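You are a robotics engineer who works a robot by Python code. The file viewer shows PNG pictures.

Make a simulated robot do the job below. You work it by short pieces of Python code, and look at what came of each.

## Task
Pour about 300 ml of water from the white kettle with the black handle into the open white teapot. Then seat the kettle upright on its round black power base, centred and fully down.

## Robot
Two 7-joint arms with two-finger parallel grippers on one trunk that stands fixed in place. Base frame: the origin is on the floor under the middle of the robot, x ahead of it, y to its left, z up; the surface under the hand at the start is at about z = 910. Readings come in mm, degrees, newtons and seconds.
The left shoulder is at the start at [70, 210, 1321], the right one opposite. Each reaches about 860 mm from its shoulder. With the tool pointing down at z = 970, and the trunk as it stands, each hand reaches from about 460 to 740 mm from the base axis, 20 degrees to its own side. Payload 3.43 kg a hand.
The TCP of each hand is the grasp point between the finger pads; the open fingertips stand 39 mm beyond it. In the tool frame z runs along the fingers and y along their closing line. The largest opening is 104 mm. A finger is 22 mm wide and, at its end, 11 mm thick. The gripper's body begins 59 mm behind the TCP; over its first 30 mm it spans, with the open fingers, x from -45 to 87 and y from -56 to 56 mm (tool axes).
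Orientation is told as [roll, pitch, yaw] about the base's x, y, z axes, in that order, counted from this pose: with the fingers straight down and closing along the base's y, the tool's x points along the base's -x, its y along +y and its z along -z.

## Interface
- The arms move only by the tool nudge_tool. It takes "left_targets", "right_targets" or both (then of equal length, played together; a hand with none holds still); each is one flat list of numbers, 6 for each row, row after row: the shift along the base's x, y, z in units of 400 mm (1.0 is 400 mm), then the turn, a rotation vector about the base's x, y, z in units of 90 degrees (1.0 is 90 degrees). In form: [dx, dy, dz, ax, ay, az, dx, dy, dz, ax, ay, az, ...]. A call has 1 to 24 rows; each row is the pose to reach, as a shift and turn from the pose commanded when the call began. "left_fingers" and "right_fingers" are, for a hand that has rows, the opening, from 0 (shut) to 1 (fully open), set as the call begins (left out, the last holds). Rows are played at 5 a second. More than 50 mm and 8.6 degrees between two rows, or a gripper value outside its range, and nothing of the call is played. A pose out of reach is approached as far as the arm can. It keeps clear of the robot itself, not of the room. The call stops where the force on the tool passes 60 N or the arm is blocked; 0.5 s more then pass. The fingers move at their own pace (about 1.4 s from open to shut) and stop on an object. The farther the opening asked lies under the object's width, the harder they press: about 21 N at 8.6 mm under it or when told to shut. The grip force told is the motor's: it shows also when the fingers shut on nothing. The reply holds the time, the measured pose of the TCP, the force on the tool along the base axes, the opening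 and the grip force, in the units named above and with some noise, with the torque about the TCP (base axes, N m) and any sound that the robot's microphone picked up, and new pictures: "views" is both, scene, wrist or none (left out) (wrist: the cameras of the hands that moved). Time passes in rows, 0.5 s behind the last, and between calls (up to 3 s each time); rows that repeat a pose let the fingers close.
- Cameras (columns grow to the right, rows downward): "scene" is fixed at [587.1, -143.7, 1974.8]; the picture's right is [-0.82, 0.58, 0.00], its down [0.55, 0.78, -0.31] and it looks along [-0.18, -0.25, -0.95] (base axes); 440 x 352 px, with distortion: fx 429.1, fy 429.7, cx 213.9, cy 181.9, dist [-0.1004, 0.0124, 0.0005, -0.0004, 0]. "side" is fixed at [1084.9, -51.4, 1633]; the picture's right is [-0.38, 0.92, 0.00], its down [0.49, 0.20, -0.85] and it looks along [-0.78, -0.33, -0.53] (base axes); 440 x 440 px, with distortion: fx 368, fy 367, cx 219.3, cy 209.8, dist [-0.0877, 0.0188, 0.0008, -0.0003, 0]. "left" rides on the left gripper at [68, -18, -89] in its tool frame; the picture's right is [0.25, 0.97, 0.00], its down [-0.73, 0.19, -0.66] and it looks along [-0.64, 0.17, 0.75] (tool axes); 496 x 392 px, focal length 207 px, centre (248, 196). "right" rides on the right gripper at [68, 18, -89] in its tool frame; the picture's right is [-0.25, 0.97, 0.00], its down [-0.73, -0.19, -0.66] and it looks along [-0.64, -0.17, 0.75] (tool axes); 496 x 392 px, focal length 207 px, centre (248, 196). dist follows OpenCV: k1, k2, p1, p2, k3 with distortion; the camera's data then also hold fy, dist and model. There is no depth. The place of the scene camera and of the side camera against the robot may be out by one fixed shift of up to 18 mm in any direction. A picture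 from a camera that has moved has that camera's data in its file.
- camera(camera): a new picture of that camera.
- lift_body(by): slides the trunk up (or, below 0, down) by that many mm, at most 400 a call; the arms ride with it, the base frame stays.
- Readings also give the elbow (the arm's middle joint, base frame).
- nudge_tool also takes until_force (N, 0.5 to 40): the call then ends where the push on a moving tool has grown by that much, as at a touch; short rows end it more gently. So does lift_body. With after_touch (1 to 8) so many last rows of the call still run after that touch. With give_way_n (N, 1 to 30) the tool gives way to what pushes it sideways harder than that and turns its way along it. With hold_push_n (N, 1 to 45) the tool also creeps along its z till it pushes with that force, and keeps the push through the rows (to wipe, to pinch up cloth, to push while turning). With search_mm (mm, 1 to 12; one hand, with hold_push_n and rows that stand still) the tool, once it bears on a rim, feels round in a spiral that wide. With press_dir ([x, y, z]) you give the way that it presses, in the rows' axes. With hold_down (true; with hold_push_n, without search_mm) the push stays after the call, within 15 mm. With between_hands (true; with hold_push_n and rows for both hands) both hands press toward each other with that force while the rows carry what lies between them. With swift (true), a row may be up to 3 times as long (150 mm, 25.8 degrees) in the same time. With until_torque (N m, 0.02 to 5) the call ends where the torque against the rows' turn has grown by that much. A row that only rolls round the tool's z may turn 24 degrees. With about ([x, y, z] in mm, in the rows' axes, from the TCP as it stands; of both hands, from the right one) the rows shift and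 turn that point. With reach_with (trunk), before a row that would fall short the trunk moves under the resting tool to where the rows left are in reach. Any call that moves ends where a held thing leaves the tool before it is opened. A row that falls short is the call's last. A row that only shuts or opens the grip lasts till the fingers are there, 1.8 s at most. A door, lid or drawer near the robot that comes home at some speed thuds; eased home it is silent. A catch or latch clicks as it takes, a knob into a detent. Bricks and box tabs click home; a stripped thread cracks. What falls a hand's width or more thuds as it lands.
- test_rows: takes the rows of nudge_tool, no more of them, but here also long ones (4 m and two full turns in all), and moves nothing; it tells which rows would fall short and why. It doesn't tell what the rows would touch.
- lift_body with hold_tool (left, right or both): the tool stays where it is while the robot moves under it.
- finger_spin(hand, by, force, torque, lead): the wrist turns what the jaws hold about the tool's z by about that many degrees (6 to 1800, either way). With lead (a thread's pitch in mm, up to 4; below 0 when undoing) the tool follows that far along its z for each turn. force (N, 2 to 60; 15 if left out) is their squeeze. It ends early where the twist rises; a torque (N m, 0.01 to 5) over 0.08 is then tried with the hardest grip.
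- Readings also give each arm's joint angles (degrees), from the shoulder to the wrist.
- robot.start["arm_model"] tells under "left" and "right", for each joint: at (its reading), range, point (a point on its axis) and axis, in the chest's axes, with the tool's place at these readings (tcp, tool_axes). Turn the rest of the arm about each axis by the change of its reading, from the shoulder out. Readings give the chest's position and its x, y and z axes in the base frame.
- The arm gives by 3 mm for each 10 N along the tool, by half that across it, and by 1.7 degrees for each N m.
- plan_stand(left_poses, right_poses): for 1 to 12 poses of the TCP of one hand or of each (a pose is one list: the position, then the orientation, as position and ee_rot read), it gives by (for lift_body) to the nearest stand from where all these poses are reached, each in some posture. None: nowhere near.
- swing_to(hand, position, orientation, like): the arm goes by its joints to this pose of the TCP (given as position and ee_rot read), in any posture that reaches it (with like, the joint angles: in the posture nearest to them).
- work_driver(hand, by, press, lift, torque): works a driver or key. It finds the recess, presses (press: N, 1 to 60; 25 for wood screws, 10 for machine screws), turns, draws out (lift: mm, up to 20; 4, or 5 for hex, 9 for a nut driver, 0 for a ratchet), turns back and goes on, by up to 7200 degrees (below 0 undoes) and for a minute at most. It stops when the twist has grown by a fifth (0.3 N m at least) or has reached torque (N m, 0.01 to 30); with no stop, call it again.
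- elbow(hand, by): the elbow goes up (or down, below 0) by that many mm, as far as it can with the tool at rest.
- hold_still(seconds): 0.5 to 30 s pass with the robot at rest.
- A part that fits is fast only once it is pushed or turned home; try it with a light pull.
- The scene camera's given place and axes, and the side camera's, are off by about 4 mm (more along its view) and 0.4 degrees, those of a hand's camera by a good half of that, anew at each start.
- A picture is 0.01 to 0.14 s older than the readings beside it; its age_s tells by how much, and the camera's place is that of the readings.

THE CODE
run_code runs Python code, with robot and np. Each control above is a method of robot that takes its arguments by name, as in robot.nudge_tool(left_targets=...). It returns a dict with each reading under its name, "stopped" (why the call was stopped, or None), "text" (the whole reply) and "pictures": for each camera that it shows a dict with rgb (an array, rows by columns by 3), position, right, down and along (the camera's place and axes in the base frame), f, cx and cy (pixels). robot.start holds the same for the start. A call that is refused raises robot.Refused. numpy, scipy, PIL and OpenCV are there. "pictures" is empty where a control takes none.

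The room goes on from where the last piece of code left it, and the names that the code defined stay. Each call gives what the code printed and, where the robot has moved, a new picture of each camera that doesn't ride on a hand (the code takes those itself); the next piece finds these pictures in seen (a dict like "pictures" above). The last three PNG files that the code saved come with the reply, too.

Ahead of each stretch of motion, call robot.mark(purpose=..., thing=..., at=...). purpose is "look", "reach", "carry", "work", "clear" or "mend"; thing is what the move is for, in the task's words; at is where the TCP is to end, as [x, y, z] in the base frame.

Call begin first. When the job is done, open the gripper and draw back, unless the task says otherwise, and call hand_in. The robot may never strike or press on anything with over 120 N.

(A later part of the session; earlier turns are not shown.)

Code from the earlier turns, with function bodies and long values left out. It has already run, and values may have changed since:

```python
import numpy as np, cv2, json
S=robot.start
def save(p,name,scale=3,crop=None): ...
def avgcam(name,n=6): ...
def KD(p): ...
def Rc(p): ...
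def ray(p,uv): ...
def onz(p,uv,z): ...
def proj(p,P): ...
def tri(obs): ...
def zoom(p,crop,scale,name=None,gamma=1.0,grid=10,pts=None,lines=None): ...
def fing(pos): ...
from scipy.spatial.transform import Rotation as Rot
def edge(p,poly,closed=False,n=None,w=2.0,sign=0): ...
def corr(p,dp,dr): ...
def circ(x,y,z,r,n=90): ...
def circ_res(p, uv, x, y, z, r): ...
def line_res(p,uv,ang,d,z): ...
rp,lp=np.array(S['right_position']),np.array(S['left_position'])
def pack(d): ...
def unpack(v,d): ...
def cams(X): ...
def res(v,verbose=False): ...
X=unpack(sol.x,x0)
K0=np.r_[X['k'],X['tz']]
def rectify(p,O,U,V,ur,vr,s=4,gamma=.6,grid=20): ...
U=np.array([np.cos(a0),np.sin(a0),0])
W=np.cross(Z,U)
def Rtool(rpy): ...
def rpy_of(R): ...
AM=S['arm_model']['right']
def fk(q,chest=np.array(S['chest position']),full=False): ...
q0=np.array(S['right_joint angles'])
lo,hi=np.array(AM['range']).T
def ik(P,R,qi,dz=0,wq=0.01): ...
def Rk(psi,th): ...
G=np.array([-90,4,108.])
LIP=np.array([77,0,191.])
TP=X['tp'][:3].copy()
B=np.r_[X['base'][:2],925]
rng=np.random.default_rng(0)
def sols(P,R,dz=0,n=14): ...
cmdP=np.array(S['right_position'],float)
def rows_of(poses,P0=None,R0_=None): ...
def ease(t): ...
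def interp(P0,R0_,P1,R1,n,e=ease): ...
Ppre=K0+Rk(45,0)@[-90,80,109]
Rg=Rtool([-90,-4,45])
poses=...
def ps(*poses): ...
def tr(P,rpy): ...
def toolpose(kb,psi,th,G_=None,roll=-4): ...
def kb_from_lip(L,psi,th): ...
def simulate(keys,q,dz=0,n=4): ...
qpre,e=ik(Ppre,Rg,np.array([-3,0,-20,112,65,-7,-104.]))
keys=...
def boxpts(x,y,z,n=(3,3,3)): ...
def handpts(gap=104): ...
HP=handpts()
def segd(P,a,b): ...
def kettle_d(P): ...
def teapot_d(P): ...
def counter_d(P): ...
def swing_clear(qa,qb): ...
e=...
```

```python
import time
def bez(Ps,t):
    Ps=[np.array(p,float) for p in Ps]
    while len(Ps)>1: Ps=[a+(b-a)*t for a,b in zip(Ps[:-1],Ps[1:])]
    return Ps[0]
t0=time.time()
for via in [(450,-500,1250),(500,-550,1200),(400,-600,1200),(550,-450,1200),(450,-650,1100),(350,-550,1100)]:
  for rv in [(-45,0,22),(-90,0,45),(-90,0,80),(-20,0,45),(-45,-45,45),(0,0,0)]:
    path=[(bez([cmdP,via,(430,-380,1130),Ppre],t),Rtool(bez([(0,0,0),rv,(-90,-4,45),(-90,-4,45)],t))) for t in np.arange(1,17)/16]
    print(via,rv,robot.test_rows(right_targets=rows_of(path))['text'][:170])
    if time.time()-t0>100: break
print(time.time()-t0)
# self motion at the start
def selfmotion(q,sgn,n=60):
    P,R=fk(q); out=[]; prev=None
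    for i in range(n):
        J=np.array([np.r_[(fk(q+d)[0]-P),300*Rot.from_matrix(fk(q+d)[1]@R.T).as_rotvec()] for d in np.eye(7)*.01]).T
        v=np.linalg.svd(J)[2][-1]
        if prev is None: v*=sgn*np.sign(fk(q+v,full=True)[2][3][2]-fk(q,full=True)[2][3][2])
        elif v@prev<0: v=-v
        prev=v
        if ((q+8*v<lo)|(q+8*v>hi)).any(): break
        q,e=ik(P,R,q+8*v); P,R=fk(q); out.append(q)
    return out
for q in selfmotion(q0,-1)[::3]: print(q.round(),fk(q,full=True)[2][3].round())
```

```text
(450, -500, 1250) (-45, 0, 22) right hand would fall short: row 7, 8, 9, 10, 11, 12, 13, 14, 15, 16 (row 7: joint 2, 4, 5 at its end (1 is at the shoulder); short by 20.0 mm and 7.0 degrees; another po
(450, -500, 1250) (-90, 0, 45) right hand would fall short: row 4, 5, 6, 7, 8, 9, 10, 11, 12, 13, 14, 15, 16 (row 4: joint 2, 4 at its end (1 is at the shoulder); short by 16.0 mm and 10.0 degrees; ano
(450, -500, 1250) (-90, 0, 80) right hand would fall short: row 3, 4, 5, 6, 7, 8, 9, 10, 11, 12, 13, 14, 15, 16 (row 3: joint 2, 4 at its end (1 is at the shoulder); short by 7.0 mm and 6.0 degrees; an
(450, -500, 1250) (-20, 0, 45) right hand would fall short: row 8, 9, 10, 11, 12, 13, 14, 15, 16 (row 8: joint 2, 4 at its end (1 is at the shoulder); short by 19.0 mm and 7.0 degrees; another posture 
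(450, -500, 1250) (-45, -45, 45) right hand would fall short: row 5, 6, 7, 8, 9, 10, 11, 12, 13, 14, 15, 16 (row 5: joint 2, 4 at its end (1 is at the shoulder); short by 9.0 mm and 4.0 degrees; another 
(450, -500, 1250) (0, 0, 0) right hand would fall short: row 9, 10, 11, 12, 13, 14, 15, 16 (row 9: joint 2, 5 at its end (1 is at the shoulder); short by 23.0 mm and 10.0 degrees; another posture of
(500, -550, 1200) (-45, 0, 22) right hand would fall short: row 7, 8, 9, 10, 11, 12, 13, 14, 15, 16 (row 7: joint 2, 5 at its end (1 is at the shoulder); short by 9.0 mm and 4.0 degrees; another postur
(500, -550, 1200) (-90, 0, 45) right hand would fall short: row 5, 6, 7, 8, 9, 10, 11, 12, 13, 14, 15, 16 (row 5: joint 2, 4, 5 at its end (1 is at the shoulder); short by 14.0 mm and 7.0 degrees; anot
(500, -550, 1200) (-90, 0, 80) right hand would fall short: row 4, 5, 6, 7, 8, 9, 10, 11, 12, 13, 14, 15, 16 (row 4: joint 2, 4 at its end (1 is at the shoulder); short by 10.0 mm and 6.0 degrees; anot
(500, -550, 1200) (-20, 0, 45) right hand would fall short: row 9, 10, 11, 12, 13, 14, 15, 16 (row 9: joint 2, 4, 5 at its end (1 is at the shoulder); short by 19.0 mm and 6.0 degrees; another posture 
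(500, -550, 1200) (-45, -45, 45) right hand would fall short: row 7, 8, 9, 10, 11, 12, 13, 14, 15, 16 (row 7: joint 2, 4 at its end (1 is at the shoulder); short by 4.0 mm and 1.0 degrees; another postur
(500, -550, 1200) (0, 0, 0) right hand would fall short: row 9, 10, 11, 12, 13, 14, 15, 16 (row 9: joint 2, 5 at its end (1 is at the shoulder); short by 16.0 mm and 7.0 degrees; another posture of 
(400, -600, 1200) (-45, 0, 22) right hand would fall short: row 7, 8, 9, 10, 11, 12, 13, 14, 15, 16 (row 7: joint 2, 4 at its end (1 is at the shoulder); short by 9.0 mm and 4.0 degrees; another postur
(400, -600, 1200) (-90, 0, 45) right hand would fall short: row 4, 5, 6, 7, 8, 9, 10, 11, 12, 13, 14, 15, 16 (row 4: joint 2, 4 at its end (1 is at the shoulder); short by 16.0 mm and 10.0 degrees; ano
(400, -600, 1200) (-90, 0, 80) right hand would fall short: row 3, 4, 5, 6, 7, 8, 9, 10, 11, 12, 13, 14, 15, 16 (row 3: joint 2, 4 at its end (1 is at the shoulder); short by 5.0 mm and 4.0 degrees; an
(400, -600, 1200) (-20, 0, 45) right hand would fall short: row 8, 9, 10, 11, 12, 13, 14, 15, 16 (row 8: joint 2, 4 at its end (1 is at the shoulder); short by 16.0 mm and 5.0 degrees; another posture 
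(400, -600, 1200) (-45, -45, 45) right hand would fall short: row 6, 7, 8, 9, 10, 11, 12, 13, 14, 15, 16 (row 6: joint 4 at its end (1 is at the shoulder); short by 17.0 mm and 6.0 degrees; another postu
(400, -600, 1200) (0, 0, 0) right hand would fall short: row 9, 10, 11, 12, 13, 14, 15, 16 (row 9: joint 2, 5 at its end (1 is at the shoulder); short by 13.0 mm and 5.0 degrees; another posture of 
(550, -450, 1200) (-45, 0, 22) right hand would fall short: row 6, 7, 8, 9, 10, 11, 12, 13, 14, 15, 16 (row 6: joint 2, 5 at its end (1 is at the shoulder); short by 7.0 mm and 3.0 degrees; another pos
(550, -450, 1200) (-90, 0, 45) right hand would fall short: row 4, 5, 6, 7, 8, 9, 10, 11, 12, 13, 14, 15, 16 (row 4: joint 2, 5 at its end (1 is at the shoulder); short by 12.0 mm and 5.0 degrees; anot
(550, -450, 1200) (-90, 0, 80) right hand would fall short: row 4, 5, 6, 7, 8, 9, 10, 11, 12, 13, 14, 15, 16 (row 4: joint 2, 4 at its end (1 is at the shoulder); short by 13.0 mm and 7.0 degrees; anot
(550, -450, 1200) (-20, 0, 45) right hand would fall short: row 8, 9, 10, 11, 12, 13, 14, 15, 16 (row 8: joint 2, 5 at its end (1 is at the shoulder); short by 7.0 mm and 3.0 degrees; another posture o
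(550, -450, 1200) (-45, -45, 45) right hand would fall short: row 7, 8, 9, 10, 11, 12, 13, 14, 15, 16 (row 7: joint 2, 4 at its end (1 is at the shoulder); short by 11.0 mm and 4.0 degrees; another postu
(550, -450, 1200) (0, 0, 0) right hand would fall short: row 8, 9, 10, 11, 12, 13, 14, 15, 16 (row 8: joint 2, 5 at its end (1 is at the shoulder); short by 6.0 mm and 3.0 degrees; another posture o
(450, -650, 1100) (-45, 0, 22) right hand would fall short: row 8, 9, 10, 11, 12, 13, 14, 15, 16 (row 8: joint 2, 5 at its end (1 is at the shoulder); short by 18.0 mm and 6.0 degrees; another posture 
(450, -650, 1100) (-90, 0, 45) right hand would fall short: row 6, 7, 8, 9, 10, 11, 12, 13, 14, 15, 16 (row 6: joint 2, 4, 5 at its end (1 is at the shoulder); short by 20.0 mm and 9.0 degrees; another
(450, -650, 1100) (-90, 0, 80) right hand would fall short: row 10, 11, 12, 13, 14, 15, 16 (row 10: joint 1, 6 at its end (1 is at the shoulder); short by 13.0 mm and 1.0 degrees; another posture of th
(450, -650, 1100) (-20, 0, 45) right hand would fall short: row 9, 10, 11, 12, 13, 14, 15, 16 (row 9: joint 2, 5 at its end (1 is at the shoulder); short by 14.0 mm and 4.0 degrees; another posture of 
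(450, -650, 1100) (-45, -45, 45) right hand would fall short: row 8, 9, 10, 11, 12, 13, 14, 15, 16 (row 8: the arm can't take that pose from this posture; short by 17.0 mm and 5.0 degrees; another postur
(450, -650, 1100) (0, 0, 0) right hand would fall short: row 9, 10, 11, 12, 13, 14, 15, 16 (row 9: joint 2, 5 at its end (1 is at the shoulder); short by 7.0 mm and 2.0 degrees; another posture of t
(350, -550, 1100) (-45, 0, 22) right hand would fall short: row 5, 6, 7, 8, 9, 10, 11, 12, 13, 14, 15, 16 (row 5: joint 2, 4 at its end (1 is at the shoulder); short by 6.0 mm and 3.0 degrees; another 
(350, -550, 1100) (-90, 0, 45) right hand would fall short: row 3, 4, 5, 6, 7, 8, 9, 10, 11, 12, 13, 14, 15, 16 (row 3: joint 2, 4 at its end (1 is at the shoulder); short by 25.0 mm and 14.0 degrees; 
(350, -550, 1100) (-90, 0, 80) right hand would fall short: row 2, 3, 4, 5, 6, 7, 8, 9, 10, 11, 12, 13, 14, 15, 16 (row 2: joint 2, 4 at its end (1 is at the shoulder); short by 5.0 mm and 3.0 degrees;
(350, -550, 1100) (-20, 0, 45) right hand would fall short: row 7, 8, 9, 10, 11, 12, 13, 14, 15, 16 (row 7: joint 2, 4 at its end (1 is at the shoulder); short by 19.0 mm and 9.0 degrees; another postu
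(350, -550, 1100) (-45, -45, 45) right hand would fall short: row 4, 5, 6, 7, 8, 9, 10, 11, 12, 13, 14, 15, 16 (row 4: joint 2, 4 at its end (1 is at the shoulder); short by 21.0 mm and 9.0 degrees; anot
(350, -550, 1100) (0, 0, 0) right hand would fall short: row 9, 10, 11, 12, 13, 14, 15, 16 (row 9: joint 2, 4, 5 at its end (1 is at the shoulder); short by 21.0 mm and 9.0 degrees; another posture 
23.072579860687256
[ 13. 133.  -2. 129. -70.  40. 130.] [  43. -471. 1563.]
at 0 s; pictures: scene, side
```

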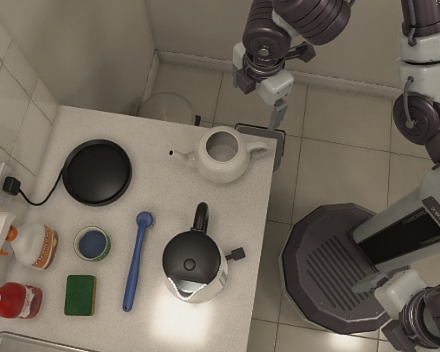

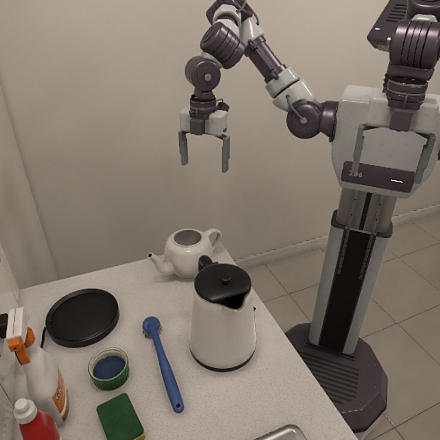

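```python
def fkb(Q):
    # batched FK
    n=len(Q); Rr=np.tile(np.eye(3),(n,1,1)); t=np.zeros((n,3)); pts=[]
    for i in range(7):
        p=np.array(AM['point'][i]); a=np.array(AM['axis'][i]); a=a/np.linalg.norm(a)
        pts.append(Rr@p+t)
        R=Rot.from_rotvec(np.radians(Q[:,i]-AM['at'][i])[:,None]*a).as_matrix()
        t=t+np.einsum('nij,nj->ni',Rr,p-R@p); Rr=Rr@R
    ch=np.array(S['chest position'])
    return Rr@np.array(AM['tcp'])+t+ch, Rr@np.array(AM['tool_axes']).T, np.stack(pts,1)+ch
ts=np.linspace(0,1,25)[:,None]
def ev(q):
    P,R,pts=fkb(q0+(q-q0)*ts); H=(P[:,None]+np.einsum('nij,kj->nki',R,HP)).reshape(-1,3)
    c=np.array([kettle_d(H).min(),teapot_d(H).min(),counter_d(H).min(),(segd(H,lp,lp+[0,0,200])-80).min()])
    dev=segd(P,P[0],P[-1]).max()
    L=np.linalg.norm(np.diff(P,axis=0),axis=1).sum(); L2=np.linalg.norm(P[-1]-Ppre)
    A=np.degrees(Rot.from_matrix(R[1:]@R[:-1].transpose(0,2,1)).magnitude()).sum(); A2=np.degrees(Rot.from_matrix(R[-1]@Rg.T).magnitude())
    return c,dev,L,L2,A,A2,P[-1],R[-1],pts[-1]
def cost(q):
    c,dev,L,L2,A,A2,P,R,pts=ev(q)
    return L+1.3*L2+1.5*A+2*A2+15*np.maximum(0,50-c).sum()+10*max(0,dev-180)+20*np.maximum(0,q-hi+7).sum()+20*np.maximum(0,lo+7-q).sum()+5*max(0,pts[3,1]+190)+5*max(0,pts[3,2]-1100)+5*max(0,215-np.hypot(*pts[4,:2]))
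from scipy.optimize import minimize
for seed in ([-5,10,-25,125,70,0,-100],[0,25,-25,120,60,0,-80],[-10,5,-30,130,70,10,-120]):
    s=minimize(cost,np.array(seed,float),method='Nelder-Mead',options=dict(maxfev=2500,initial_simplex=np.vstack([seed,np.array(seed)+np.eye(7)*8])))
    c,dev,L,L2,A,A2,P,R,pts=ev(s.x)
    print(s.x.round(),round(s.fun),c.round(),np.round([dev,L,L2,A,A2]),P.round(),rpy_of(R).round(),((P-K0)@Rk(45,0)).round(),pts[3:5].round().tolist())
```

```text
[   6.   52.  -81.  137.   72.    8. -110.] 1053 [ 50.  50. 120. 123.] [ 41. 370. 136. 252.  64.] [ 389. -191. 1118.] [-112.   27.   94.] [-60. 170. 208.] [[101.0, -471.0, 1081.0], [134.0, -252.0, 1037.0]]
[ -3.  54. -29. 136.  57. -17. -56.] 1178 [ 50.  87. 173. 166.] [120. 459. 226. 219.  48.] [ 479. -344. 1230.] [-114.  -15.   90.] [-105.   -2.  319.] [[84.0, -488.0, 1099.0], [238.0, -324.0, 1104.0]]
[ -27.   50.  -21.  137.   21.    8. -107.] 1105 [ 50.  55. 115. 129.] [ 45. 371. 144. 253.  84.] [ 385. -193. 1127.] [-111.   43.  107.] [-64. 171. 217.] [[-10.0, -478.0, 1100.0], [154.0, -328.0, 1065.0]]
at 0 s; pictures: none, as the robot has not moved
```

```python
def cost2(q):
    c,dev,L,L2,A,A2,P,R,pts=ev(q)
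    return cost(q)+3*A2+0.5*np.linalg.norm(pts[3]-[50,-200,965])+5*max(0,q[4]-70)
seed=np.array([6,52,-81,137,70,8,-110.])
s=minimize(cost2,seed,method='Nelder-Mead',options=dict(maxfev=3000,initial_simplex=np.vstack([seed,seed-np.eye(7)*8])))
for qv in (seed,s.x):
    c,dev,L,L2,A,A2,P,R,pts=ev(qv)
    print(qv.round(),c.round(),np.round([dev,L,L2,A,A2]),P.round(),rpy_of(R).round(),((P-K0)@Rk(45,0)).round(),pts[3:5].round().tolist())
    q=qv.copy()
    for P1,R1 in interp(P,R,Ppre,Rg,8,e=lambda t:t):
        q,e=ik(P1,R1,q); pts=fk(q,full=True)[2]; Hs=P1+HP@R1.T
        print('  ',P1.round(),q.round(),round(e,1),pts[3].round(),pts[4].round(),kettle_d(Hs).min().round())
qv=s.x
```

```text
[   6.   52.  -81.  137.   70.    8. -110.] [ 50.  49. 119. 123.] [ 40. 368. 141. 250.  66.] [ 386. -183. 1116.] [-111.   27.   96.] [-57. 177. 205.] [[100.0, -472.0, 1082.0], [133.0, -254.0, 1037.0]]
   [ 392. -195. 1104.] [   4.   47.  -79.  135.   76.    7. -110.] 0.0 [  94. -449. 1058.] [ 131. -229. 1025.] 47.0
   [ 397. -206. 1092.] [   3.   42.  -77.  133.   81.    6. -109.] 0.0 [  90. -424. 1037.] [ 133. -204. 1016.] 39.0
   [ 403. -218. 1080.] [  -0.   36.  -71.  130.   83.    5. -109.] 0.0 [  79. -395. 1017.] [ 140. -178. 1010.] 34.0
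   [ 409. -229. 1068.] [  -3.   30.  -64.  128.   83.    3. -108.] 0.0 [  65. -362.  999.] [ 152. -154. 1006.] 26.0
   [ 415. -241. 1056.] [  -5.   23.  -57.  125.   83.    2. -108.] 0.0 [  56. -326.  984.] [ 167. -131. 1005.] 20.0
   [ 420. -252. 1044.] [  -6.   16.  -50.  123.   83.    0. -107.] 0.0 [  53. -289.  974.] [ 187. -111. 1007.] 16.0
   [ 426. -264. 1032.] [  -6.   10.  -44.  120.   83.   -1. -107.] 0.0 [  55. -251.  968.] [ 211.  -94. 1011.] 13.0
   [ 432. -276. 1020.] [  -5.    3.  -37.  117.   83.   -3. -107.] 0.0 [  64. -214.  965.] [ 238.  -80. 1017.] 12.0
[  1.  44. -78. 137.  76.  10. -85.] [ 51.  50.  99. 135.] [ 55. 391. 134. 240.  54.] [ 377. -190. 1108.] [-110.   -6.   98.] [-68. 179. 197.] [[80.0, -438.0, 1048.0], [116.0, -217.0, 1029.0]]
   [ 384. -201. 1097.] [ -0.  41. -76. 136.  80.   7. -88.] 0.0 [  77. -419. 1032.] [ 119. -198. 1026.] 63.0
   [ 391. -212. 1086.] [ -1.  36. -73. 134.  83.   5. -91.] 0.0 [  73. -397. 1018.] [ 125. -178. 1023.] 51.0
   [ 398. -222. 1075.] [ -4.  31. -67. 133.  83.   2. -94.] 0.0 [  60. -371. 1003.] [ 135. -159. 1021.] 41.0
   [ 404. -233. 1064.] [ -6.  26. -60. 130.  83.   0. -97.] 0.0 [  52. -342.  990.] [ 149. -140. 1019.] 33.0
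   [ 411. -244. 1053.] [  -7.   20.  -54.  128.   83.   -1. -100.] 0.0 [  48. -310.  980.] [ 167. -123. 1018.] 23.0
   [ 418. -254. 1042.] [  -7.   15.  -49.  125.   83.   -2. -102.] 0.0 [  49. -278.  972.] [ 187. -106. 1017.] 16.0
   [ 425. -265. 1031.] [  -6.    9.  -43.  121.   83.   -3. -105.] 0.0 [  54. -245.  967.] [ 211.  -92. 1017.] 13.0
   [ 432. -276. 1020.] [  -5.    3.  -37.  117.   83.   -3. -107.] 0.0 [  64. -214.  965.] [ 238.  -80. 1017.] 12.0
at 0 s; pictures: none, as the robot has not moved
```

```python
Pv=np.array([386.,-192,1117]); rv=[-111,15,95]
qv,e=ik(Pv,Rtool(rv),np.array([-2,48,-68,137,63,8,-98.]))
c=ev(qv); print(qv.round(),e,c[0].round(),c[1:6],c[8].round())
if c[0].min()>42 and e<1:
    robot.mark(purpose='reach',thing='kettle handle',at=[float(a) for a in K0+Rk(45,0)@G])
    r=robot.swing_to(hand='right',position=Pv.tolist(),orientation=rv,like=qv.tolist())
    print(r['text'])
    cmdP=Pv.copy(); cmdR=Rtool(rv)
    R1=avgcam('right',4); save(R1,'a.png',2)
```

```text
[  -4.   47.  -68.  137.   65.    9. -101.] 0.00013334436078921144 [ 47.  52. 109. 123.] (np.float64(44.26963899846289), np.float64(381.50321767915597), np.float64(136.45974320684292), np.float64(249.37277881546788), np.float64(58.78888187773619)) [[  70. -140. 1322.]
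 [  70. -210. 1322.]
 [  65. -289. 1250.]
 [  64. -454. 1061.]
 [ 130. -240. 1033.]
 [ 203. -227. 1049.]
 [ 253. -218. 1068.]]
Traceback (most recent call last):
  File "code19", line 7, in <module>
    r=robot.swing_to(hand='right',position=Pv.tolist(),orientation=rv,like=qv.tolist())
Refused: it found no way there; nothing moved
at 0 s; pictures: scene, side
```

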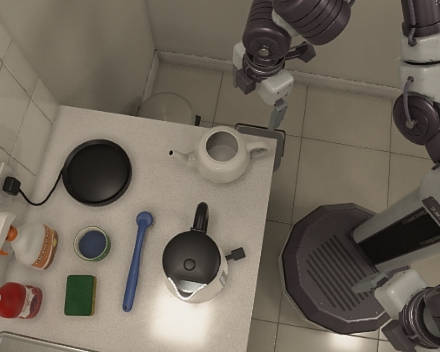

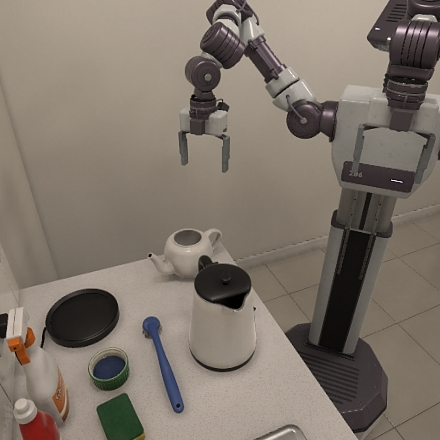

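```python
print(tr(Pv,rv),ps(list(Pv)+rv))
P,R,pts=fkb(q0+(qv-q0)*ts); print(P[::2].round().tolist())
def cost3(q,cl):
    c,dev,L,L2,A,A2,P,R,pts=ev(q)
    sink=P[2]-fkb(q0+(q-q0)*ts)[0][:,2].min()
    return cost(q)+15*np.maximum(0,cl-c).sum()+2*A2+5*max(0,q[4]-70)+20*max(0,q[3]-133)+10*max(0,sink-20)
opts=[]
for cl in (55,75,95):
  for seed in ([6,52,-81,130,70,8,-110.],[-3,54,-29,130,57,-17,-56.]):
    seed=np.array(seed)
    s=minimize(cost3,seed,args=(cl,),method='Nelder-Mead',options=dict(maxfev=2000,initial_simplex=np.vstack([seed,seed-np.eye(7)*8])))
    c,dev,L,L2,A,A2,P,R,pts=ev(s.x); opts.append((s.x,P,rpy_of(R)))
    print(s.x.round(),round(s.fun),c.round(),np.round([dev,L,L2,A,A2]),P.round(),rpy_of(R).round(),((P-K0)@Rk(45,0)).round(),pts[3:5].round().tolist())
    print('   ',tr(P,rpy_of(R))[-190:],ps(list(P)+list(rpy_of(R))))
```

```text
right hand would fall short: row 1 (row 1: joint 2, 4 at its end (1 is at the shoulder); short by 259.0 mm and 127.0 degrees; another posture of the arm reaches the last pose; with reach_with the robot looks for a place from which the rows are in reach) 0.0
[[282.0, -427.0, 1268.0], [304.0, -399.0, 1221.0], [321.0, -361.0, 1183.0], [335.0, -319.0, 1157.0], [346.0, -277.0, 1142.0], [356.0, -239.0, 1137.0], [364.0, -208.0, 1140.0], [373.0, -186.0, 1147.0], [381.0, -174.0, 1154.0], [388.0, -172.0, 1157.0], [392.0, -176.0, 1153.0], [392.0, -184.0, 1141.0], [386.0, -192.0, 1118.0]]
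[ -1.  40. -74. 133.  77.  24. -89.] 1247 [ 55.  55.  86. 119.] [ 48. 380. 162. 266.  56.] [ 365. -196. 1144.] [-125.   -3.   92.] [-81. 184. 233.] [[75.0, -417.0, 1032.0], [126.0, -198.0, 1017.0]]
    d (1 is at the shoulder); short by 241.0 mm and 124.0 degrees; another posture of the arm reaches the last pose; with reach_with the robot looks for a place from which the rows are in reach) 0.0
[ 13.  47.  -3. 112.  -4. -65. -22.] 1148 [ 55.  58. 150. 274.] [109. 450. 286. 147.  26.] [ 590. -483. 1137.] [-70. -15.  56.] [-125. -179.  226.] [[156.0, -470.0, 1094.0], [361.0, -420.0, 1173.0]]
    every row is in reach 0.0
[ -2.  42. -67. 140.  68.  13. -98.] 1665 [ 62.  75. 121.  92.] [ 54. 414. 176. 262.  56.] [ 382. -193. 1167.] [-119.    3.   93.] [-67. 173. 256.] [[71.0, -429.0, 1041.0], [137.0, -214.0, 1048.0]]
    d (1 is at the shoulder); short by 238.0 mm and 124.0 degrees; another posture of the arm reaches the last pose; with reach_with the robot looks for a place from which the rows are in reach) 0.0
[ -3.  50. -12. 131.  51. -34. -55.] 1344 [ 75.  99. 206. 194.] [175. 527. 280. 215.  33.] [ 503. -438. 1236.] [-106.  -18.   73.] [-155.  -86.  325.] [[87.0, -480.0, 1089.0], [274.0, -359.0, 1127.0]]
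    nd (1 is at the shoulder); short by 151.0 mm and 79.0 degrees; another posture of the arm reaches the last pose; with reach_with the robot looks for a place from which the rows are in reach) 0.0
[   8.   40.  -75.  142.   70.  -10. -111.] 2319 [ 50.  85. 143. 104.] [ 48. 420. 162. 237.  57.] [ 419. -152. 1124.] [-101.   13.   97.] [-12. 176. 213.] [[117.0, -417.0, 1035.0], [155.0, -196.0, 1060.0]]
    d (1 is at the shoulder); short by 291.0 mm and 120.0 degrees; another posture of the arm reaches the last pose; with reach_with the robot looks for a place from which the rows are in reach) 0.0
[ 13.  50. -22. 123.  63. -42. -52.] 1442 [ 95. 111. 228. 209.] [177. 560. 326. 214.  34.] [ 536. -475. 1256.] [-106.  -30.   66.] [-157. -135.  345.] [[151.0, -477.0, 1100.0], [334.0, -353.0, 1146.0]]
    nd (1 is at the shoulder); short by 136.0 mm and 57.0 degrees; another posture of the arm reaches the last pose; with reach_with the robot looks for a place from which the rows are in reach) 0.0
at 0 s; pictures: scene, side
```

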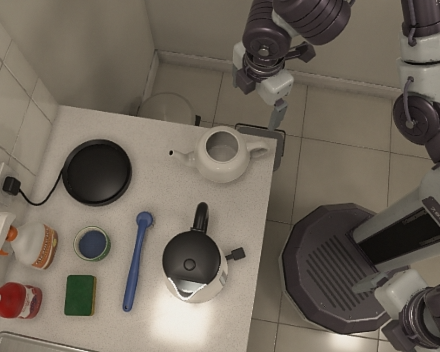

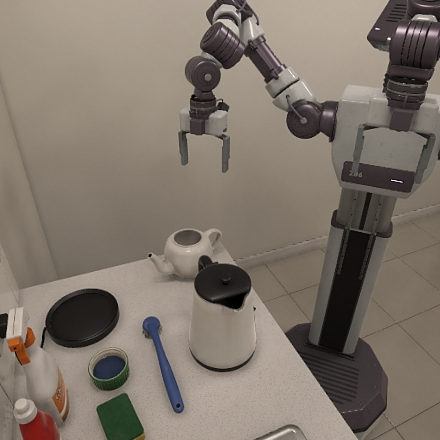

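```python
cands=[([-3,43,-66,136,66,16,-98.]),([-1,40,-72,133,72,24,-89.]),([0,48,-62,135,64,14,-92.]),([2,52,-58,135,62,10,-85.])]
for qv in cands:
    qv=np.array(qv); c,dev,L,L2,A,A2,P,R,pts=ev(qv); P=P.round(); rv=rpy_of(R).round()
    print(qv,c.round(),np.round([dev,L,L2,A,A2]),P,rv)
    if c.min()<50: continue
    try:
        r=robot.swing_to(hand='right',position=P.tolist(),orientation=rv.tolist(),like=qv.tolist())
    except robot.Refused as ex:
        print(ex); continue
    print(r['text']); cmdP=P.copy(); cmdR=Rtool(rv)
    R1=avgcam('right',4); save(R1,'a.png',2)
    break
```

```text
[ -3.  43. -66. 136.  66.  16. -98.] [ 53.  62. 104. 107.] [ 46. 387. 163. 261.  58.] [ 384. -189. 1150.] [-120.    8.   93.]
it found no way there; nothing moved
[ -1.  40. -72. 133.  72.  24. -89.] [ 54.  55.  87. 115.] [ 45. 376. 171. 263.  59.] [ 368. -182. 1148.] [-125.   -1.   95.]
it found no way there; nothing moved
[  0.  48. -62. 135.  64.  14. -92.] [ 35.  63. 111. 110.] [ 48. 378. 166. 255.  61.] [ 405. -209. 1170.] [-123.   10.   94.]
[  2.  52. -58. 135.  62.  10. -85.] [ 31.  68. 120. 116.] [ 52. 377. 175. 247.  63.] [ 425. -227. 1187.] [-123.    9.   96.]
at 0 s; pictures: scene, side
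```

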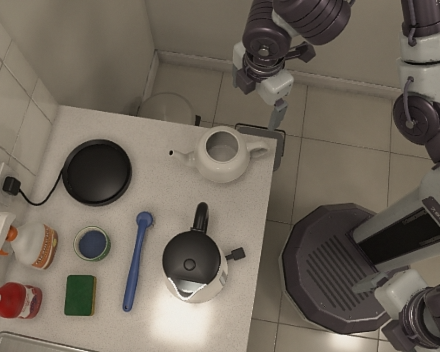

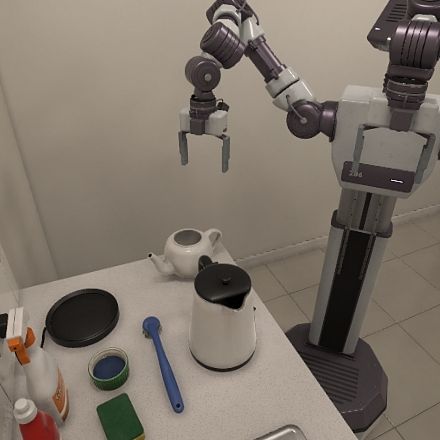

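```python
def armclear(q):
    P,R,pts=fkb(q0+(q-q0)*ts); o=[]
    for a,b in ((2,3),(3,4),(4,5)):
        Q=np.vstack([pts[:,a]*(1-t)+pts[:,b]*t for t in np.linspace(0,1,6)])
        o.append([teapot_d(Q).min(),counter_d(Q).min(),kettle_d(Q).min()])
    return np.round(o).tolist()
for qv in [[-4,47,-68,137,65,9,-101.]]+cands+[o[0] for o in opts]:
    print(np.round(qv),armclear(np.array(qv)))
P,R,pts=fkb(q0+(np.array(cands[0])-q0)*ts)
for i in range(0,25,2): print(P[i].round(),R[i][:,2].round(2),pts[i,3:6].round().tolist())
```

```text
[  -4.   47.  -68.  137.   65.    9. -101.] [[175.0, 187.0, 399.0], [94.0, 171.0, 244.0], [94.0, 171.0, 183.0]]
[ -3.  43. -66. 136.  66.  16. -98.] [[164.0, 170.0, 393.0], [93.0, 164.0, 236.0], [93.0, 168.0, 176.0]]
[ -1.  40. -72. 133.  72.  24. -89.] [[154.0, 157.0, 385.0], [83.0, 157.0, 234.0], [83.0, 158.0, 171.0]]
[  0.  48. -62. 135.  64.  14. -92.] [[159.0, 180.0, 385.0], [92.0, 164.0, 231.0], [92.0, 167.0, 171.0]]
[  2.  52. -58. 135.  62.  10. -85.] [[163.0, 196.0, 381.0], [94.0, 169.0, 227.0], [95.0, 169.0, 169.0]]
[ -1.  40. -74. 133.  77.  24. -89.] [[154.0, 157.0, 384.0], [83.0, 157.0, 235.0], [83.0, 158.0, 172.0]]
[ 13.  47.  -3. 112.  -4. -65. -22.] [[120.0, 187.0, 325.0], [106.0, 187.0, 144.0], [139.0, 262.0, 118.0]]
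[ -2.  42. -67. 140.  68.  13. -98.] [[160.0, 166.0, 390.0], [105.0, 166.0, 240.0], [105.0, 182.0, 184.0]]
[ -3.  50. -12. 131.  51. -34. -55.] [[173.0, 205.0, 389.0], [99.0, 194.0, 190.0], [118.0, 216.0, 163.0]]
[   8.   40.  -75.  142.   70.  -10. -111.] [[114.0, 138.0, 344.0], [108.0, 138.0, 233.0], [112.0, 189.0, 182.0]]
[ 13.  50. -22. 123.  63. -42. -52.] [[130.0, 195.0, 332.0], [98.0, 195.0, 137.0], [136.0, 235.0, 135.0]]
[ 282. -427. 1268.] [ 0. -0. -1.] [[40.0, -455.0, 1579.0], [249.0, -390.0, 1525.0], [281.0, -427.0, 1468.0]]
[ 303. -396. 1221.] [ 0.04  0.22 -0.98] [[54.0, -489.0, 1543.0], [258.0, -420.0, 1479.0], [294.0, -439.0, 1416.0]]
[ 320. -356. 1184.] [ 0.08  0.43 -0.9 ] [[66.0, -518.0, 1502.0], [265.0, -442.0, 1428.0], [304.0, -442.0, 1364.0]]
[ 334. -312. 1160.] [ 0.12  0.63 -0.77] [[77.0, -540.0, 1456.0], [268.0, -454.0, 1374.0], [309.0, -437.0, 1313.0]]
[ 344. -268. 1147.] [ 0.17  0.79 -0.59] [[85.0, -556.0, 1408.0], [267.0, -458.0, 1319.0], [311.0, -425.0, 1266.0]]
[ 353. -229. 1146.] [ 0.22  0.9  -0.38] [[92.0, -564.0, 1358.0], [263.0, -452.0, 1264.0], [308.0, -407.0, 1223.0]]
[ 361. -197. 1153.] [ 0.29  0.94 -0.16] [[96.0, -565.0, 1307.0], [254.0, -437.0, 1212.0], [303.0, -385.0, 1184.0]]
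[ 368. -176. 1163.] [0.37 0.93 0.07] [[97.0, -560.0, 1256.0], [242.0, -414.0, 1163.0], [294.0, -360.0, 1150.0]]
[ 376. -165. 1174.] [0.47 0.84 0.27] [[96.0, -547.0, 1206.0], [226.0, -384.0, 1121.0], [282.0, -333.0, 1121.0]]
[ 382. -163. 1181.] [0.57 0.7  0.42] [[92.0, -527.0, 1160.0], [207.0, -348.0, 1086.0], [268.0, -304.0, 1097.0]]
[ 387. -169. 1180.] [0.68 0.52 0.52] [[86.0, -501.0, 1116.0], [186.0, -307.0, 1059.0], [251.0, -274.0, 1077.0]]
[ 388. -179. 1170.] [0.78 0.32 0.54] [[78.0, -469.0, 1077.0], [163.0, -264.0, 1041.0], [233.0, -243.0, 1061.0]]
[ 384. -189. 1150.] [0.86 0.11 0.5 ] [[68.0, -433.0, 1043.0], [140.0, -220.0, 1031.0], [212.0, -211.0, 1050.0]]
at 0 s; pictures: none, as the robot has not moved
```

```python
print(ps(*poses[:4]))
qp,e=ik(Ppre,Rg,qpre,100); print(qp.round(),e)
sols(Ppre,Rg,100)
keys=[(K0+W*76,45,0),(K0,45,0),(K0+[0,0,60],45,0),(np.array([500,-400,1050]),62,0),(kb_from_lip(TP+[0,-12,25],80,55),80,55),(kb_from_lip(TP+[0,-12,25],80,85),80,85),(kb_from_lip(TP+[0,-12,25],80,55),80,55),(B+[0,0,150],70,0)]
q=simulate(keys,qp,100,n=2)
print(ps(list(B+Rk(70,0)@G+[0,0,150])+[-90,-4,70]))
```

```text
100.0
[-11.  -6. -21.  96.  65.   9. -88.] 0.0014952809692291035
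    [-14. -22.   2. 100.  37.  18. -99.] [  17.  -78. 1095.]
    [-14. -18.  -4.  99.  44.  16. -96.] [  17.  -98. 1087.]
    [-11.  -6. -20.  96.  64.  10. -88.] [  30. -160. 1071.]
    [ -5.   4. -38.  93.  83.   0. -82.] [  63. -217. 1065.]
    [ -5.   4. -38.  93.  83.   0. -82.] [  63. -217. 1065.]
[ 458. -302. 1019.] 45 0 [ -7.  -3. -19.  93.  63.   6. -86.] 0.0 [  55. -180. 1067.] [ 264. -108. 1027.] [ 317. -161. 1019.]
[ 485. -329. 1019.] 45 0 [ -3.  -1. -16.  90.  61.   3. -84.] 0.0 [  78. -196. 1065.] [ 291. -135. 1023.] [ 344. -188. 1019.]

[ 485. -329. 1049.] 45 0 [ -4.  -0. -17.  97.  62.  -0. -90.] 0.0 [  76. -199. 1065.] [ 291. -135. 1048.] [ 344. -188. 1049.]
[ 485. -329. 1079.] 45 0 [ -4.  -0. -17. 103.  62.  -4. -95.] 0.0 [  76. -200. 1065.] [ 291. -134. 1074.] [ 344. -188. 1079.]

[ 470. -403. 1118.] 54 0 [-11.  16. -12. 116.  53. -18. -87.] 0.0 [  36. -302. 1079.] [ 252. -241. 1095.] [ 309. -285. 1118.]
[ 454. -478. 1158.] 62 0 [-21.  36.  -2. 120.  41. -25. -64.] 0.0 [  -6. -417. 1141.] [ 212. -362. 1128.] [ 278. -384. 1158.]

[ 380. -556. 1149.] 71 28 [-49.  49.  14. 113.  36.  -6. -63.] 0.0 [ -80. -485. 1250.] [ 118. -472. 1143.] [ 191. -491. 1149.]
[ 305. -634. 1140.] 80 55 [-65.  54.  22.  95.  40.  19. -70.] 0.0 [-101. -503. 1311.] [  42. -563. 1148.] [ 108. -599. 1140.]

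[ 311. -601. 1175.] 80 70 [-65.  44.  36. 108.  22.  15. -94.] 0.0 [-138. -472. 1297.] [  45. -537. 1184.] [ 114. -566. 1175.]
[ 316. -568. 1210.] 80 85 [ -65.   40.   42.  118.   14.    8. -112.] 0.0 [-156. -454. 1291.] [  48. -512. 1215.] [ 120. -533. 1210.]

[ 311. -601. 1175.] 80 70 [-60.  39.  41. 108.  11.  16. -98.] 0.0 [-145. -451. 1269.] [  45. -537. 1185.] [ 114. -566. 1175.]
[ 305. -634. 1140.] 80 55 [-53.  39.  39.  97.   7.  24. -85.] 0.0 [-128. -448. 1245.] [  45. -562. 1156.] [ 108. -599. 1140.]

[ 445. -670. 1161.] 75 28 [-26.  47.  32.  87.  -3.   9. -62.] 0.0 [ -11. -479. 1202.] [ 183. -590. 1169.] [ 252. -618. 1161.]
[ 585. -707. 1183.] 70 0 [ 13.  46.  20.  63. -13.   4. -50.] 0.0 [ 150. -472. 1193.] [ 328. -610. 1187.] [ 398. -638. 1183.]

-100.0
at 0 s; pictures: scene, side
```

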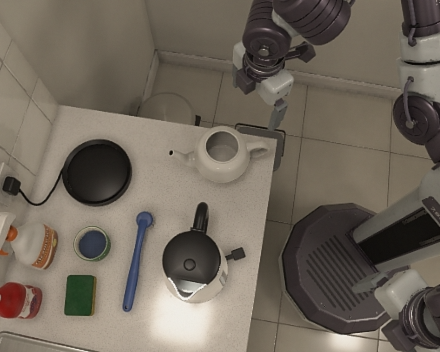

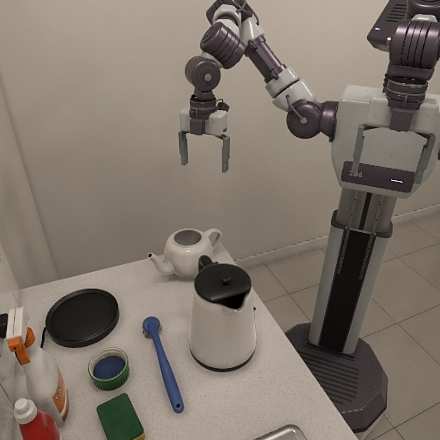

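```python
DZ=100.
def ev(q):
    P,R,pts=fkb(q0+(q-q0)*ts); P=P+[0,0,DZ]; pts=pts+[0,0,DZ]
    H=(P[:,None]+np.einsum('nij,kj->nki',R,HP)).reshape(-1,3)
    A_=np.vstack([pts[:,3],(pts[:,3]+pts[:,4])/2,pts[:,4],pts[:,5]])
    c=np.array([kettle_d(H).min(),min(teapot_d(H).min(),teapot_d(A_).min()-65),counter_d(H).min(),(segd(H,lp+[0,0,DZ],lp+[0,0,200+DZ])-80).min()])
    dev=segd(P,P[0],P[-1]).max()
    L=np.linalg.norm(np.diff(P,axis=0),axis=1).sum(); L2=np.linalg.norm(P[-1]-Ppre)
    A=np.degrees(Rot.from_matrix(R[1:]@R[:-1].transpose(0,2,1)).magnitude()).sum(); A2=np.degrees(Rot.from_matrix(R[-1]@Rg.T).magnitude())
    return c,dev,L,L2,A,A2,P[-1],R[-1],pts[-1]
def cost4(q,cl):
    c,dev,L,L2,A,A2,P,R,pts=ev(q)
    return L+1.3*L2+1.5*A+4*A2+15*np.maximum(0,cl-c).sum()+10*max(0,dev-170)+20*np.maximum(0,q-hi+12).sum()+20*np.maximum(0,lo+12-q).sum()+5*max(0,pts[3,1]+220)+5*max(0,pts[3,2]-1180)+5*max(0,235-np.hypot(*pts[4,:2]))
opts=[]
for cl in (60,80,100):
    seed=np.array([-5,25,-55,125,68,8,-100.])
    s=minimize(cost4,seed,args=(cl,),method='Nelder-Mead',options=dict(maxfev=3000,initial_simplex=np.vstack([seed,seed-np.eye(7)*8])))
    c,dev,L,L2,A,A2,P,R,pts=ev(s.x); opts.append((s.x,P,rpy_of(R)))
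    print(s.x.round(),round(s.fun),c.round(),np.round([dev,L,L2,A,A2]),P.round(),rpy_of(R).round(),((P-K0)@Rk(45,0)).round(),pts[3:5].round().tolist())
```

```text
[-30.  28. -33. 126.  44.  -5. -83.] 1079 [ 60.  79.  89. 228.] [102. 460.  90. 221.  43.] [ 372. -228. 1069.] [-85.  -2.  87.] [-98. 155. 158.] [[-67.0, -361.0, 1130.0], [98.0, -215.0, 1086.0]]
[   1.   19.  -55.  127.   71.   10. -110.] 1316 [ 80.  87. 195. 118.] [ 66. 429. 243. 281.  37.] [ 443. -189. 1247.] [-117.    1.   71.] [-21. 133. 336.] [[93.0, -301.0, 1078.0], [206.0, -114.0, 1132.0]]
[-12.  33. -49. 132.  72.  20. -94.] 1343 [100. 100. 182. 120.] [106. 445. 232. 285.  43.] [ 380. -271. 1245.] [-124.   -0.   73.] [-124.  120.  335.] [[24.0, -387.0, 1116.0], [150.0, -201.0, 1118.0]]
at 0 s; pictures: none, as the robot has not moved
```

```python
robot.mark(purpose='reach',thing='kettle handle',at=[float(a) for a in K0+Rk(45,0)@G])
r=robot.lift_body(by=100); print(r['text'])
cands=[opts[0][0],[-26,28,-37,127,50,2,-86],[-20,30,-42,130,60,10,-90],opts[2][0],opts[1][0]]
for qv in cands:
    qv=np.array(qv,float); c,dev,L,L2,A,A2,P,R,pts=ev(qv); P=P.round(); rv=rpy_of(R).round()
    print(qv.round(),c.round(),np.round([dev,L,L2,A,A2]),P,rv)
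    if c.min()<55: continue
    try:
        r=robot.swing_to(hand='right',position=P.tolist(),orientation=rv.tolist(),like=qv.tolist())
    except robot.Refused as ex:
        print(ex); continue
    print(r['text']); cmdP=P.copy(); cmdR=Rtool(rv)
    R1=avgcam('right',4); save(R1,'a.png',2)
    break
```

```text
time: 1.8
left_position: [378.2, -2.8, 1465.4]
left_ee_rot: [0.1, 0.1, 0.1]
left_ft_force: [0.4, 0.1, 1.0]
left_wrist_torque: [-0.01, 0.01, -0.02]
left_finger_gap: 103.9
left_gripper_force: 0.1
left_joint angles: [156.1, 5.8, -114.3, 103.0, -55.2, 60.2, -167.9]
left_elbow: [226.1, 222.5, 1741.6]
right_position: [284.9, -429.2, 1363.8]
right_ee_rot: [0.1, 0.2, 0.1]
right_ft_force: [0.9, 0.7, 0.5]
right_wrist_torque: [0.04, 0.01, -0.01]
right_finger_gap: 103.9
right_gripper_force: 0.1
right_joint angles: [13.0, 136.9, -6.2, 129.3, -64.0, 40.3, 130.6]
right_elbow: [43.8, -454.7, 1678.3]
trunk travel left (down, up): [-916.0, 24.0]
chest position: [4.3, -3.6, 1420.8]
chest axes: [[1.0, 0.0, -0.0025], [0.0, 1.0, 0.0018], [0.0025, -0.0018, 1.0]]
[-30.  28. -33. 126.  44.  -5. -83.] [ 60.  79.  89. 228.] [102. 460.  90. 221.  43.] [ 372. -228. 1069.] [-85.  -2.  87.]
it found no way there; nothing moved
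[-26.  28. -37. 127.  50.   2. -86.] [ 49.  81. 133. 196.] [ 96. 439. 114. 237.  40.] [ 384. -229. 1113.] [-95.  -1.  85.]
[-20.  30. -42. 130.  60.  10. -90.] [ 46.  92. 170. 152.] [ 99. 433. 168. 260.  39.] [ 389. -248. 1181.] [-109.   -1.   80.]
[-12.  33. -49. 132.  72.  20. -94.] [100. 100. 182. 120.] [106. 445. 232. 285.  43.] [ 380. -271. 1245.] [-124.   -0.   73.]
it found no way there; nothing moved
[   1.   19.  -55.  127.   71.   10. -110.] [ 80.  87. 195. 118.] [ 66. 429. 243. 281.  37.] [ 443. -189. 1247.] [-117.    1.   71.]
it found no way there; nothing moved
at 2 s; pictures: scene, side
```

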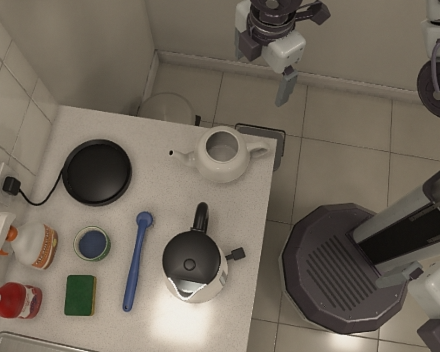

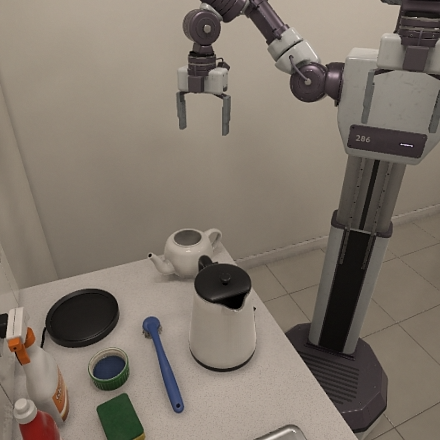

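```python
cmdP=np.array(S['right_position'],float)+[0,0,100]
t0=time.time()
for via in [(400,-430,1200),(480,-480,1200),(420,-520,1130),(550,-550,1200)]:
  for rv in [(-45,0,22),(-90,0,45),(-45,-45,45),(-30,-60,80),(0,0,0)]:
    path=[(bez([cmdP,via,(430,-380,1130),Ppre],t),Rtool(bez([(0,0,0),rv,(-90,-4,45),(-90,-4,45)],t))) for t in np.arange(1,17)/16]
    print(via,rv,robot.test_rows(right_targets=rows_of(path))['text'][:170])
print(time.time()-t0)
for P in [(430,-420,1200),(470,-440,1200),(430,-420,1150),(500,-480,1180)]:
    for rv in [(-60,-4,45),(-75,-4,45),(-90,-4,45)]:
        print(P,rv,tr(P,rv)[:140])
```

```text
(400, -430, 1200) (-45, 0, 22) right hand would fall short: row 5, 6, 7, 8, 9, 10, 11, 12, 13, 14, 15, 16 (row 5: joint 2, 4 at its end (1 is at the shoulder); short by 25.0 mm and 8.0 degrees; another
(400, -430, 1200) (-90, 0, 45) right hand would fall short: row 2, 3, 4, 5, 6, 7, 8, 9, 10, 11, 12, 13, 14, 15, 16 (row 2: joint 2, 4 at its end (1 is at the shoulder); short by 8.0 mm and 4.0 degrees;
(400, -430, 1200) (-45, -45, 45) right hand would fall short: row 3, 4, 5, 6, 7, 8, 9, 10, 11, 12, 13, 14, 15, 16 (row 3: joint 2, 4 at its end (1 is at the shoulder); short by 28.0 mm and 9.0 degrees; a
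(400, -430, 1200) (-30, -60, 80) right hand would fall short: row 4, 5, 6, 7, 8, 9, 10, 11, 12, 13, 14, 15, 16 (row 4: joint 2, 4 at its end (1 is at the shoulder); short by 27.0 mm and 8.0 degrees; anot
(400, -430, 1200) (0, 0, 0) right hand would fall short: row 8, 9, 10, 11, 12, 13, 14, 15, 16 (row 8: joint 2, 5 at its end (1 is at the shoulder); short by 15.0 mm and 6.0 degrees; another posture 
(480, -480, 1200) (-45, 0, 22) right hand would fall short: row 6, 7, 8, 9, 10, 11, 12, 13, 14, 15, 16 (row 6: joint 2, 5 at its end (1 is at the shoulder); short by 7.0 mm and 2.0 degrees; another pos
(480, -480, 1200) (-90, 0, 45) right hand would fall short: row 4, 5, 6, 7, 8, 9, 10, 11, 12, 13, 14, 15, 16 (row 4: joint 2, 4 at its end (1 is at the shoulder); short by 28.0 mm and 12.0 degrees; ano
(480, -480, 1200) (-45, -45, 45) right hand would fall short: row 6, 7, 8, 9, 10, 11, 12, 13, 14, 15, 16 (row 6: joint 2, 4 at its end (1 is at the shoulder); short by 25.0 mm and 7.0 degrees; another po
(480, -480, 1200) (-30, -60, 80) right hand would fall short: row 8, 9, 10, 11, 12, 13, 14, 15, 16 (row 8: the arm can't take that pose from this posture; short by 9.0 mm and 3.0 degrees; another posture
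(480, -480, 1200) (0, 0, 0) right hand would fall short: row 8, 9, 10, 11, 12, 13, 14, 15, 16 (row 8: joint 2, 5 at its end (1 is at the shoulder); short by 5.0 mm and 2.0 degrees; another posture o
(420, -520, 1130) (-45, 0, 22) right hand would fall short: row 6, 7, 8, 9, 10, 11, 12, 13, 14, 15, 16 (row 6: joint 2, 5 at its end (1 is at the shoulder); short by 4.0 mm and 2.0 degrees; another pos
(420, -520, 1130) (-90, 0, 45) right hand would fall short: row 3, 4, 5, 6, 7, 8, 9, 10, 11, 12, 13, 14, 15, 16 (row 3: joint 2, 4 at its end (1 is at the shoulder); short by 25.0 mm and 10.0 degrees; 
(420, -520, 1130) (-45, -45, 45) right hand would fall short: row 4, 5, 6, 7, 8, 9, 10, 11, 12, 13, 14, 15, 16 (row 4: joint 2, 4 at its end (1 is at the shoulder); short by 10.0 mm and 3.0 degrees; anot
(420, -520, 1130) (-30, -60, 80) right hand would fall short: row 8 (row 8: the arm can't take that pose from this posture; short by 7.0 mm and 2.0 degrees; another posture of the arm reaches the last po
(420, -520, 1130) (0, 0, 0) right hand would fall short: row 9, 10, 11, 12, 13, 14, 15, 16 (row 9: joint 1, 2, 5 at its end (1 is at the shoulder); short by 26.0 mm and 10.0 degrees; another posture
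(550, -550, 1200) (-45, 0, 22) right hand would fall short: row 7, 8, 9, 10, 11, 12, 13, 14, 15, 16 (row 7: joint 2, 5 at its end (1 is at the shoulder); short by 13.0 mm and 4.0 degrees; another postu
(550, -550, 1200) (-90, 0, 45) right hand would fall short: row 5, 6, 7, 8, 9, 10, 11, 12, 13, 14, 15, 16 (row 5: joint 2, 5 at its end (1 is at the shoulder); short by 21.0 mm and 8.0 degrees; another
(550, -550, 1200) (-45, -45, 45) right hand would fall short: row 8, 9, 10, 11, 12, 13, 14, 15, 16 (row 8: joint 2, 7 at its end (1 is at the shoulder); short by 24.0 mm and 6.0 degrees; another posture 
(550, -550, 1200) (-30, -60, 80) right hand would fall short: row 9, 10, 11 (row 9: the arm can't take that pose from this posture; short by 14.0 mm and 4.0 degrees; another posture of the arm reaches th
(550, -550, 1200) (0, 0, 0) right hand would fall short: row 9, 10, 11, 12, 13, 14, 15, 16 (row 9: joint 1, 2, 5 at its end (1 is at the shoulder); short by 18.0 mm and 7.0 degrees; another posture 
11.61935043334961
(430, -420, 1200) (-60, -4, 45) right hand would fall short: row 1 (row 1: joint 2, 4 at its end (1 is at the shoulder); short by 121.0 mm and 40.0 degrees; another posture
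(430, -420, 1200) (-75, -4, 45) right hand would fall short: row 1 (row 1: joint 2, 4 at its end (1 is at the shoulder); short by 146.0 mm and 57.0 degrees; another posture
(430, -420, 1200) (-90, -4, 45) right hand would fall short: row 1 (row 1: joint 2, 4 at its end (1 is at the shoulder); short by 161.0 mm and 72.0 degrees; another posture
(470, -440, 1200) (-60, -4, 45) right hand would fall short: row 1 (row 1: joint 2, 5 at its end (1 is at the shoulder); short by 14.0 mm and 4.0 degrees; another posture o
(470, -440, 1200) (-75, -4, 45) right hand would fall short: row 1 (row 1: joint 2, 4 at its end (1 is at the shoulder); short by 132.0 mm and 45.0 degrees; another posture
(470, -440, 1200) (-90, -4, 45) right hand would fall short: row 1 (row 1: joint 2, 4 at its end (1 is at the shoulder); short by 166.0 mm and 65.0 degrees; another posture
(430, -420, 1150) (-60, -4, 45) right hand would fall short: row 1 (row 1: joint 2, 4 at its end (1 is at the shoulder); short by 148.0 mm and 41.0 degrees; another posture
(430, -420, 1150) (-75, -4, 45) right hand would fall short: row 1 (row 1: joint 2, 4 at its end (1 is at the shoulder); short by 179.0 mm and 59.0 degrees; another posture
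(430, -420, 1150) (-90, -4, 45) right hand would fall short: row 1 (row 1: joint 2, 4 at its end (1 is at the shoulder); short by 194.0 mm and 73.0 degrees; another posture
(500, -480, 1180) (-60, -4, 45) every row is in reach
(500, -480, 1180) (-75, -4, 45) right hand would fall short: row 1 (row 1: joint 2, 5 at its end (1 is at the shoulder); short by 62.0 mm and 19.0 degrees; another posture 
(500, -480, 1180) (-90, -4, 45) right hand would fall short: row 1 (row 1: joint 2, 4, 5, 7 at its end (1 is at the shoulder); short by 118.0 mm and 40.0 degrees; another p
at 2 s; pictures: scene, side
```

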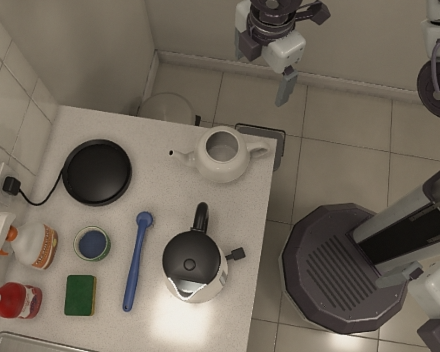

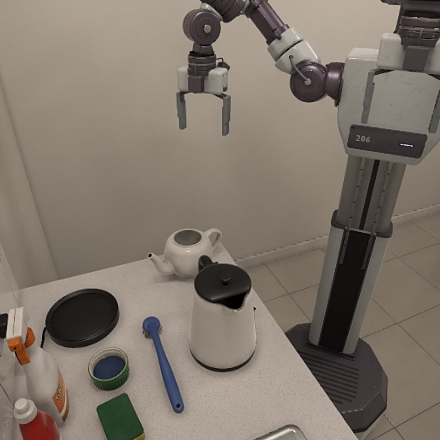

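```python
Ppre=K0+Rk(45,0)@[-95,90,109]
HP60=handpts(60)
def mkpath(v,n=20,e=lambda t:t):
    return [(bez([cmdP,v[0:3],v[3:6],Ppre],e(t)),Rtool(bez([(0,0,0),v[6:9],v[9:12],(-90,-4,45)],e(t)))) for t in np.arange(1,n+1)/n]
def pclear(path):
    H=[P+HP60@R.T for P,R in path]
    kd=np.array([kettle_d(h).min() for h in H]); H=np.vstack(H)
    Ps=np.array([cmdP]+[p for p,_ in path]); Rs=np.array([cmdR]+[r for _,r in path])
    return kd[:-3].min(),kd.min(),teapot_d(H).min(),counter_d(H).min(),np.linalg.norm(np.diff(Ps,axis=0),axis=1).sum(),np.degrees(Rot.from_matrix(Rs[1:]@Rs[:-1].transpose(0,2,1)).magnitude()).sum()
v0=np.array([420,-520,1160,390,-350,1130,-30,-55,80,-85,-4,55.])
sg=np.array([50,50,50,30,40,40,20,20,25,12,15,15.])
good=[];t0=time.time();nt=0
while time.time()-t0<80:
    v=v0+sg*rng.standard_normal(12); path=mkpath(v); c=pclear(path)
    if c[0]<35 or c[1]<22 or c[2]<50: continue
    tx=robot.test_rows(right_targets=rows_of(path))['text']; nt+=1
    if tx.startswith('every'): good.append((c[4]+c[5],v,c))
print(nt,len(good))
for g in sorted(good,key=lambda a:a[0])[:12]: print(g[1].round(),np.round(g[2]))
```

```text
124 1
[ 429. -446. 1183.  340. -316. 1139.   -3.  -58.  141.  -64.  -30.   65.] [ 36.  24.  60.  47. 421. 181.]
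at 2 s; pictures: scene, side
```

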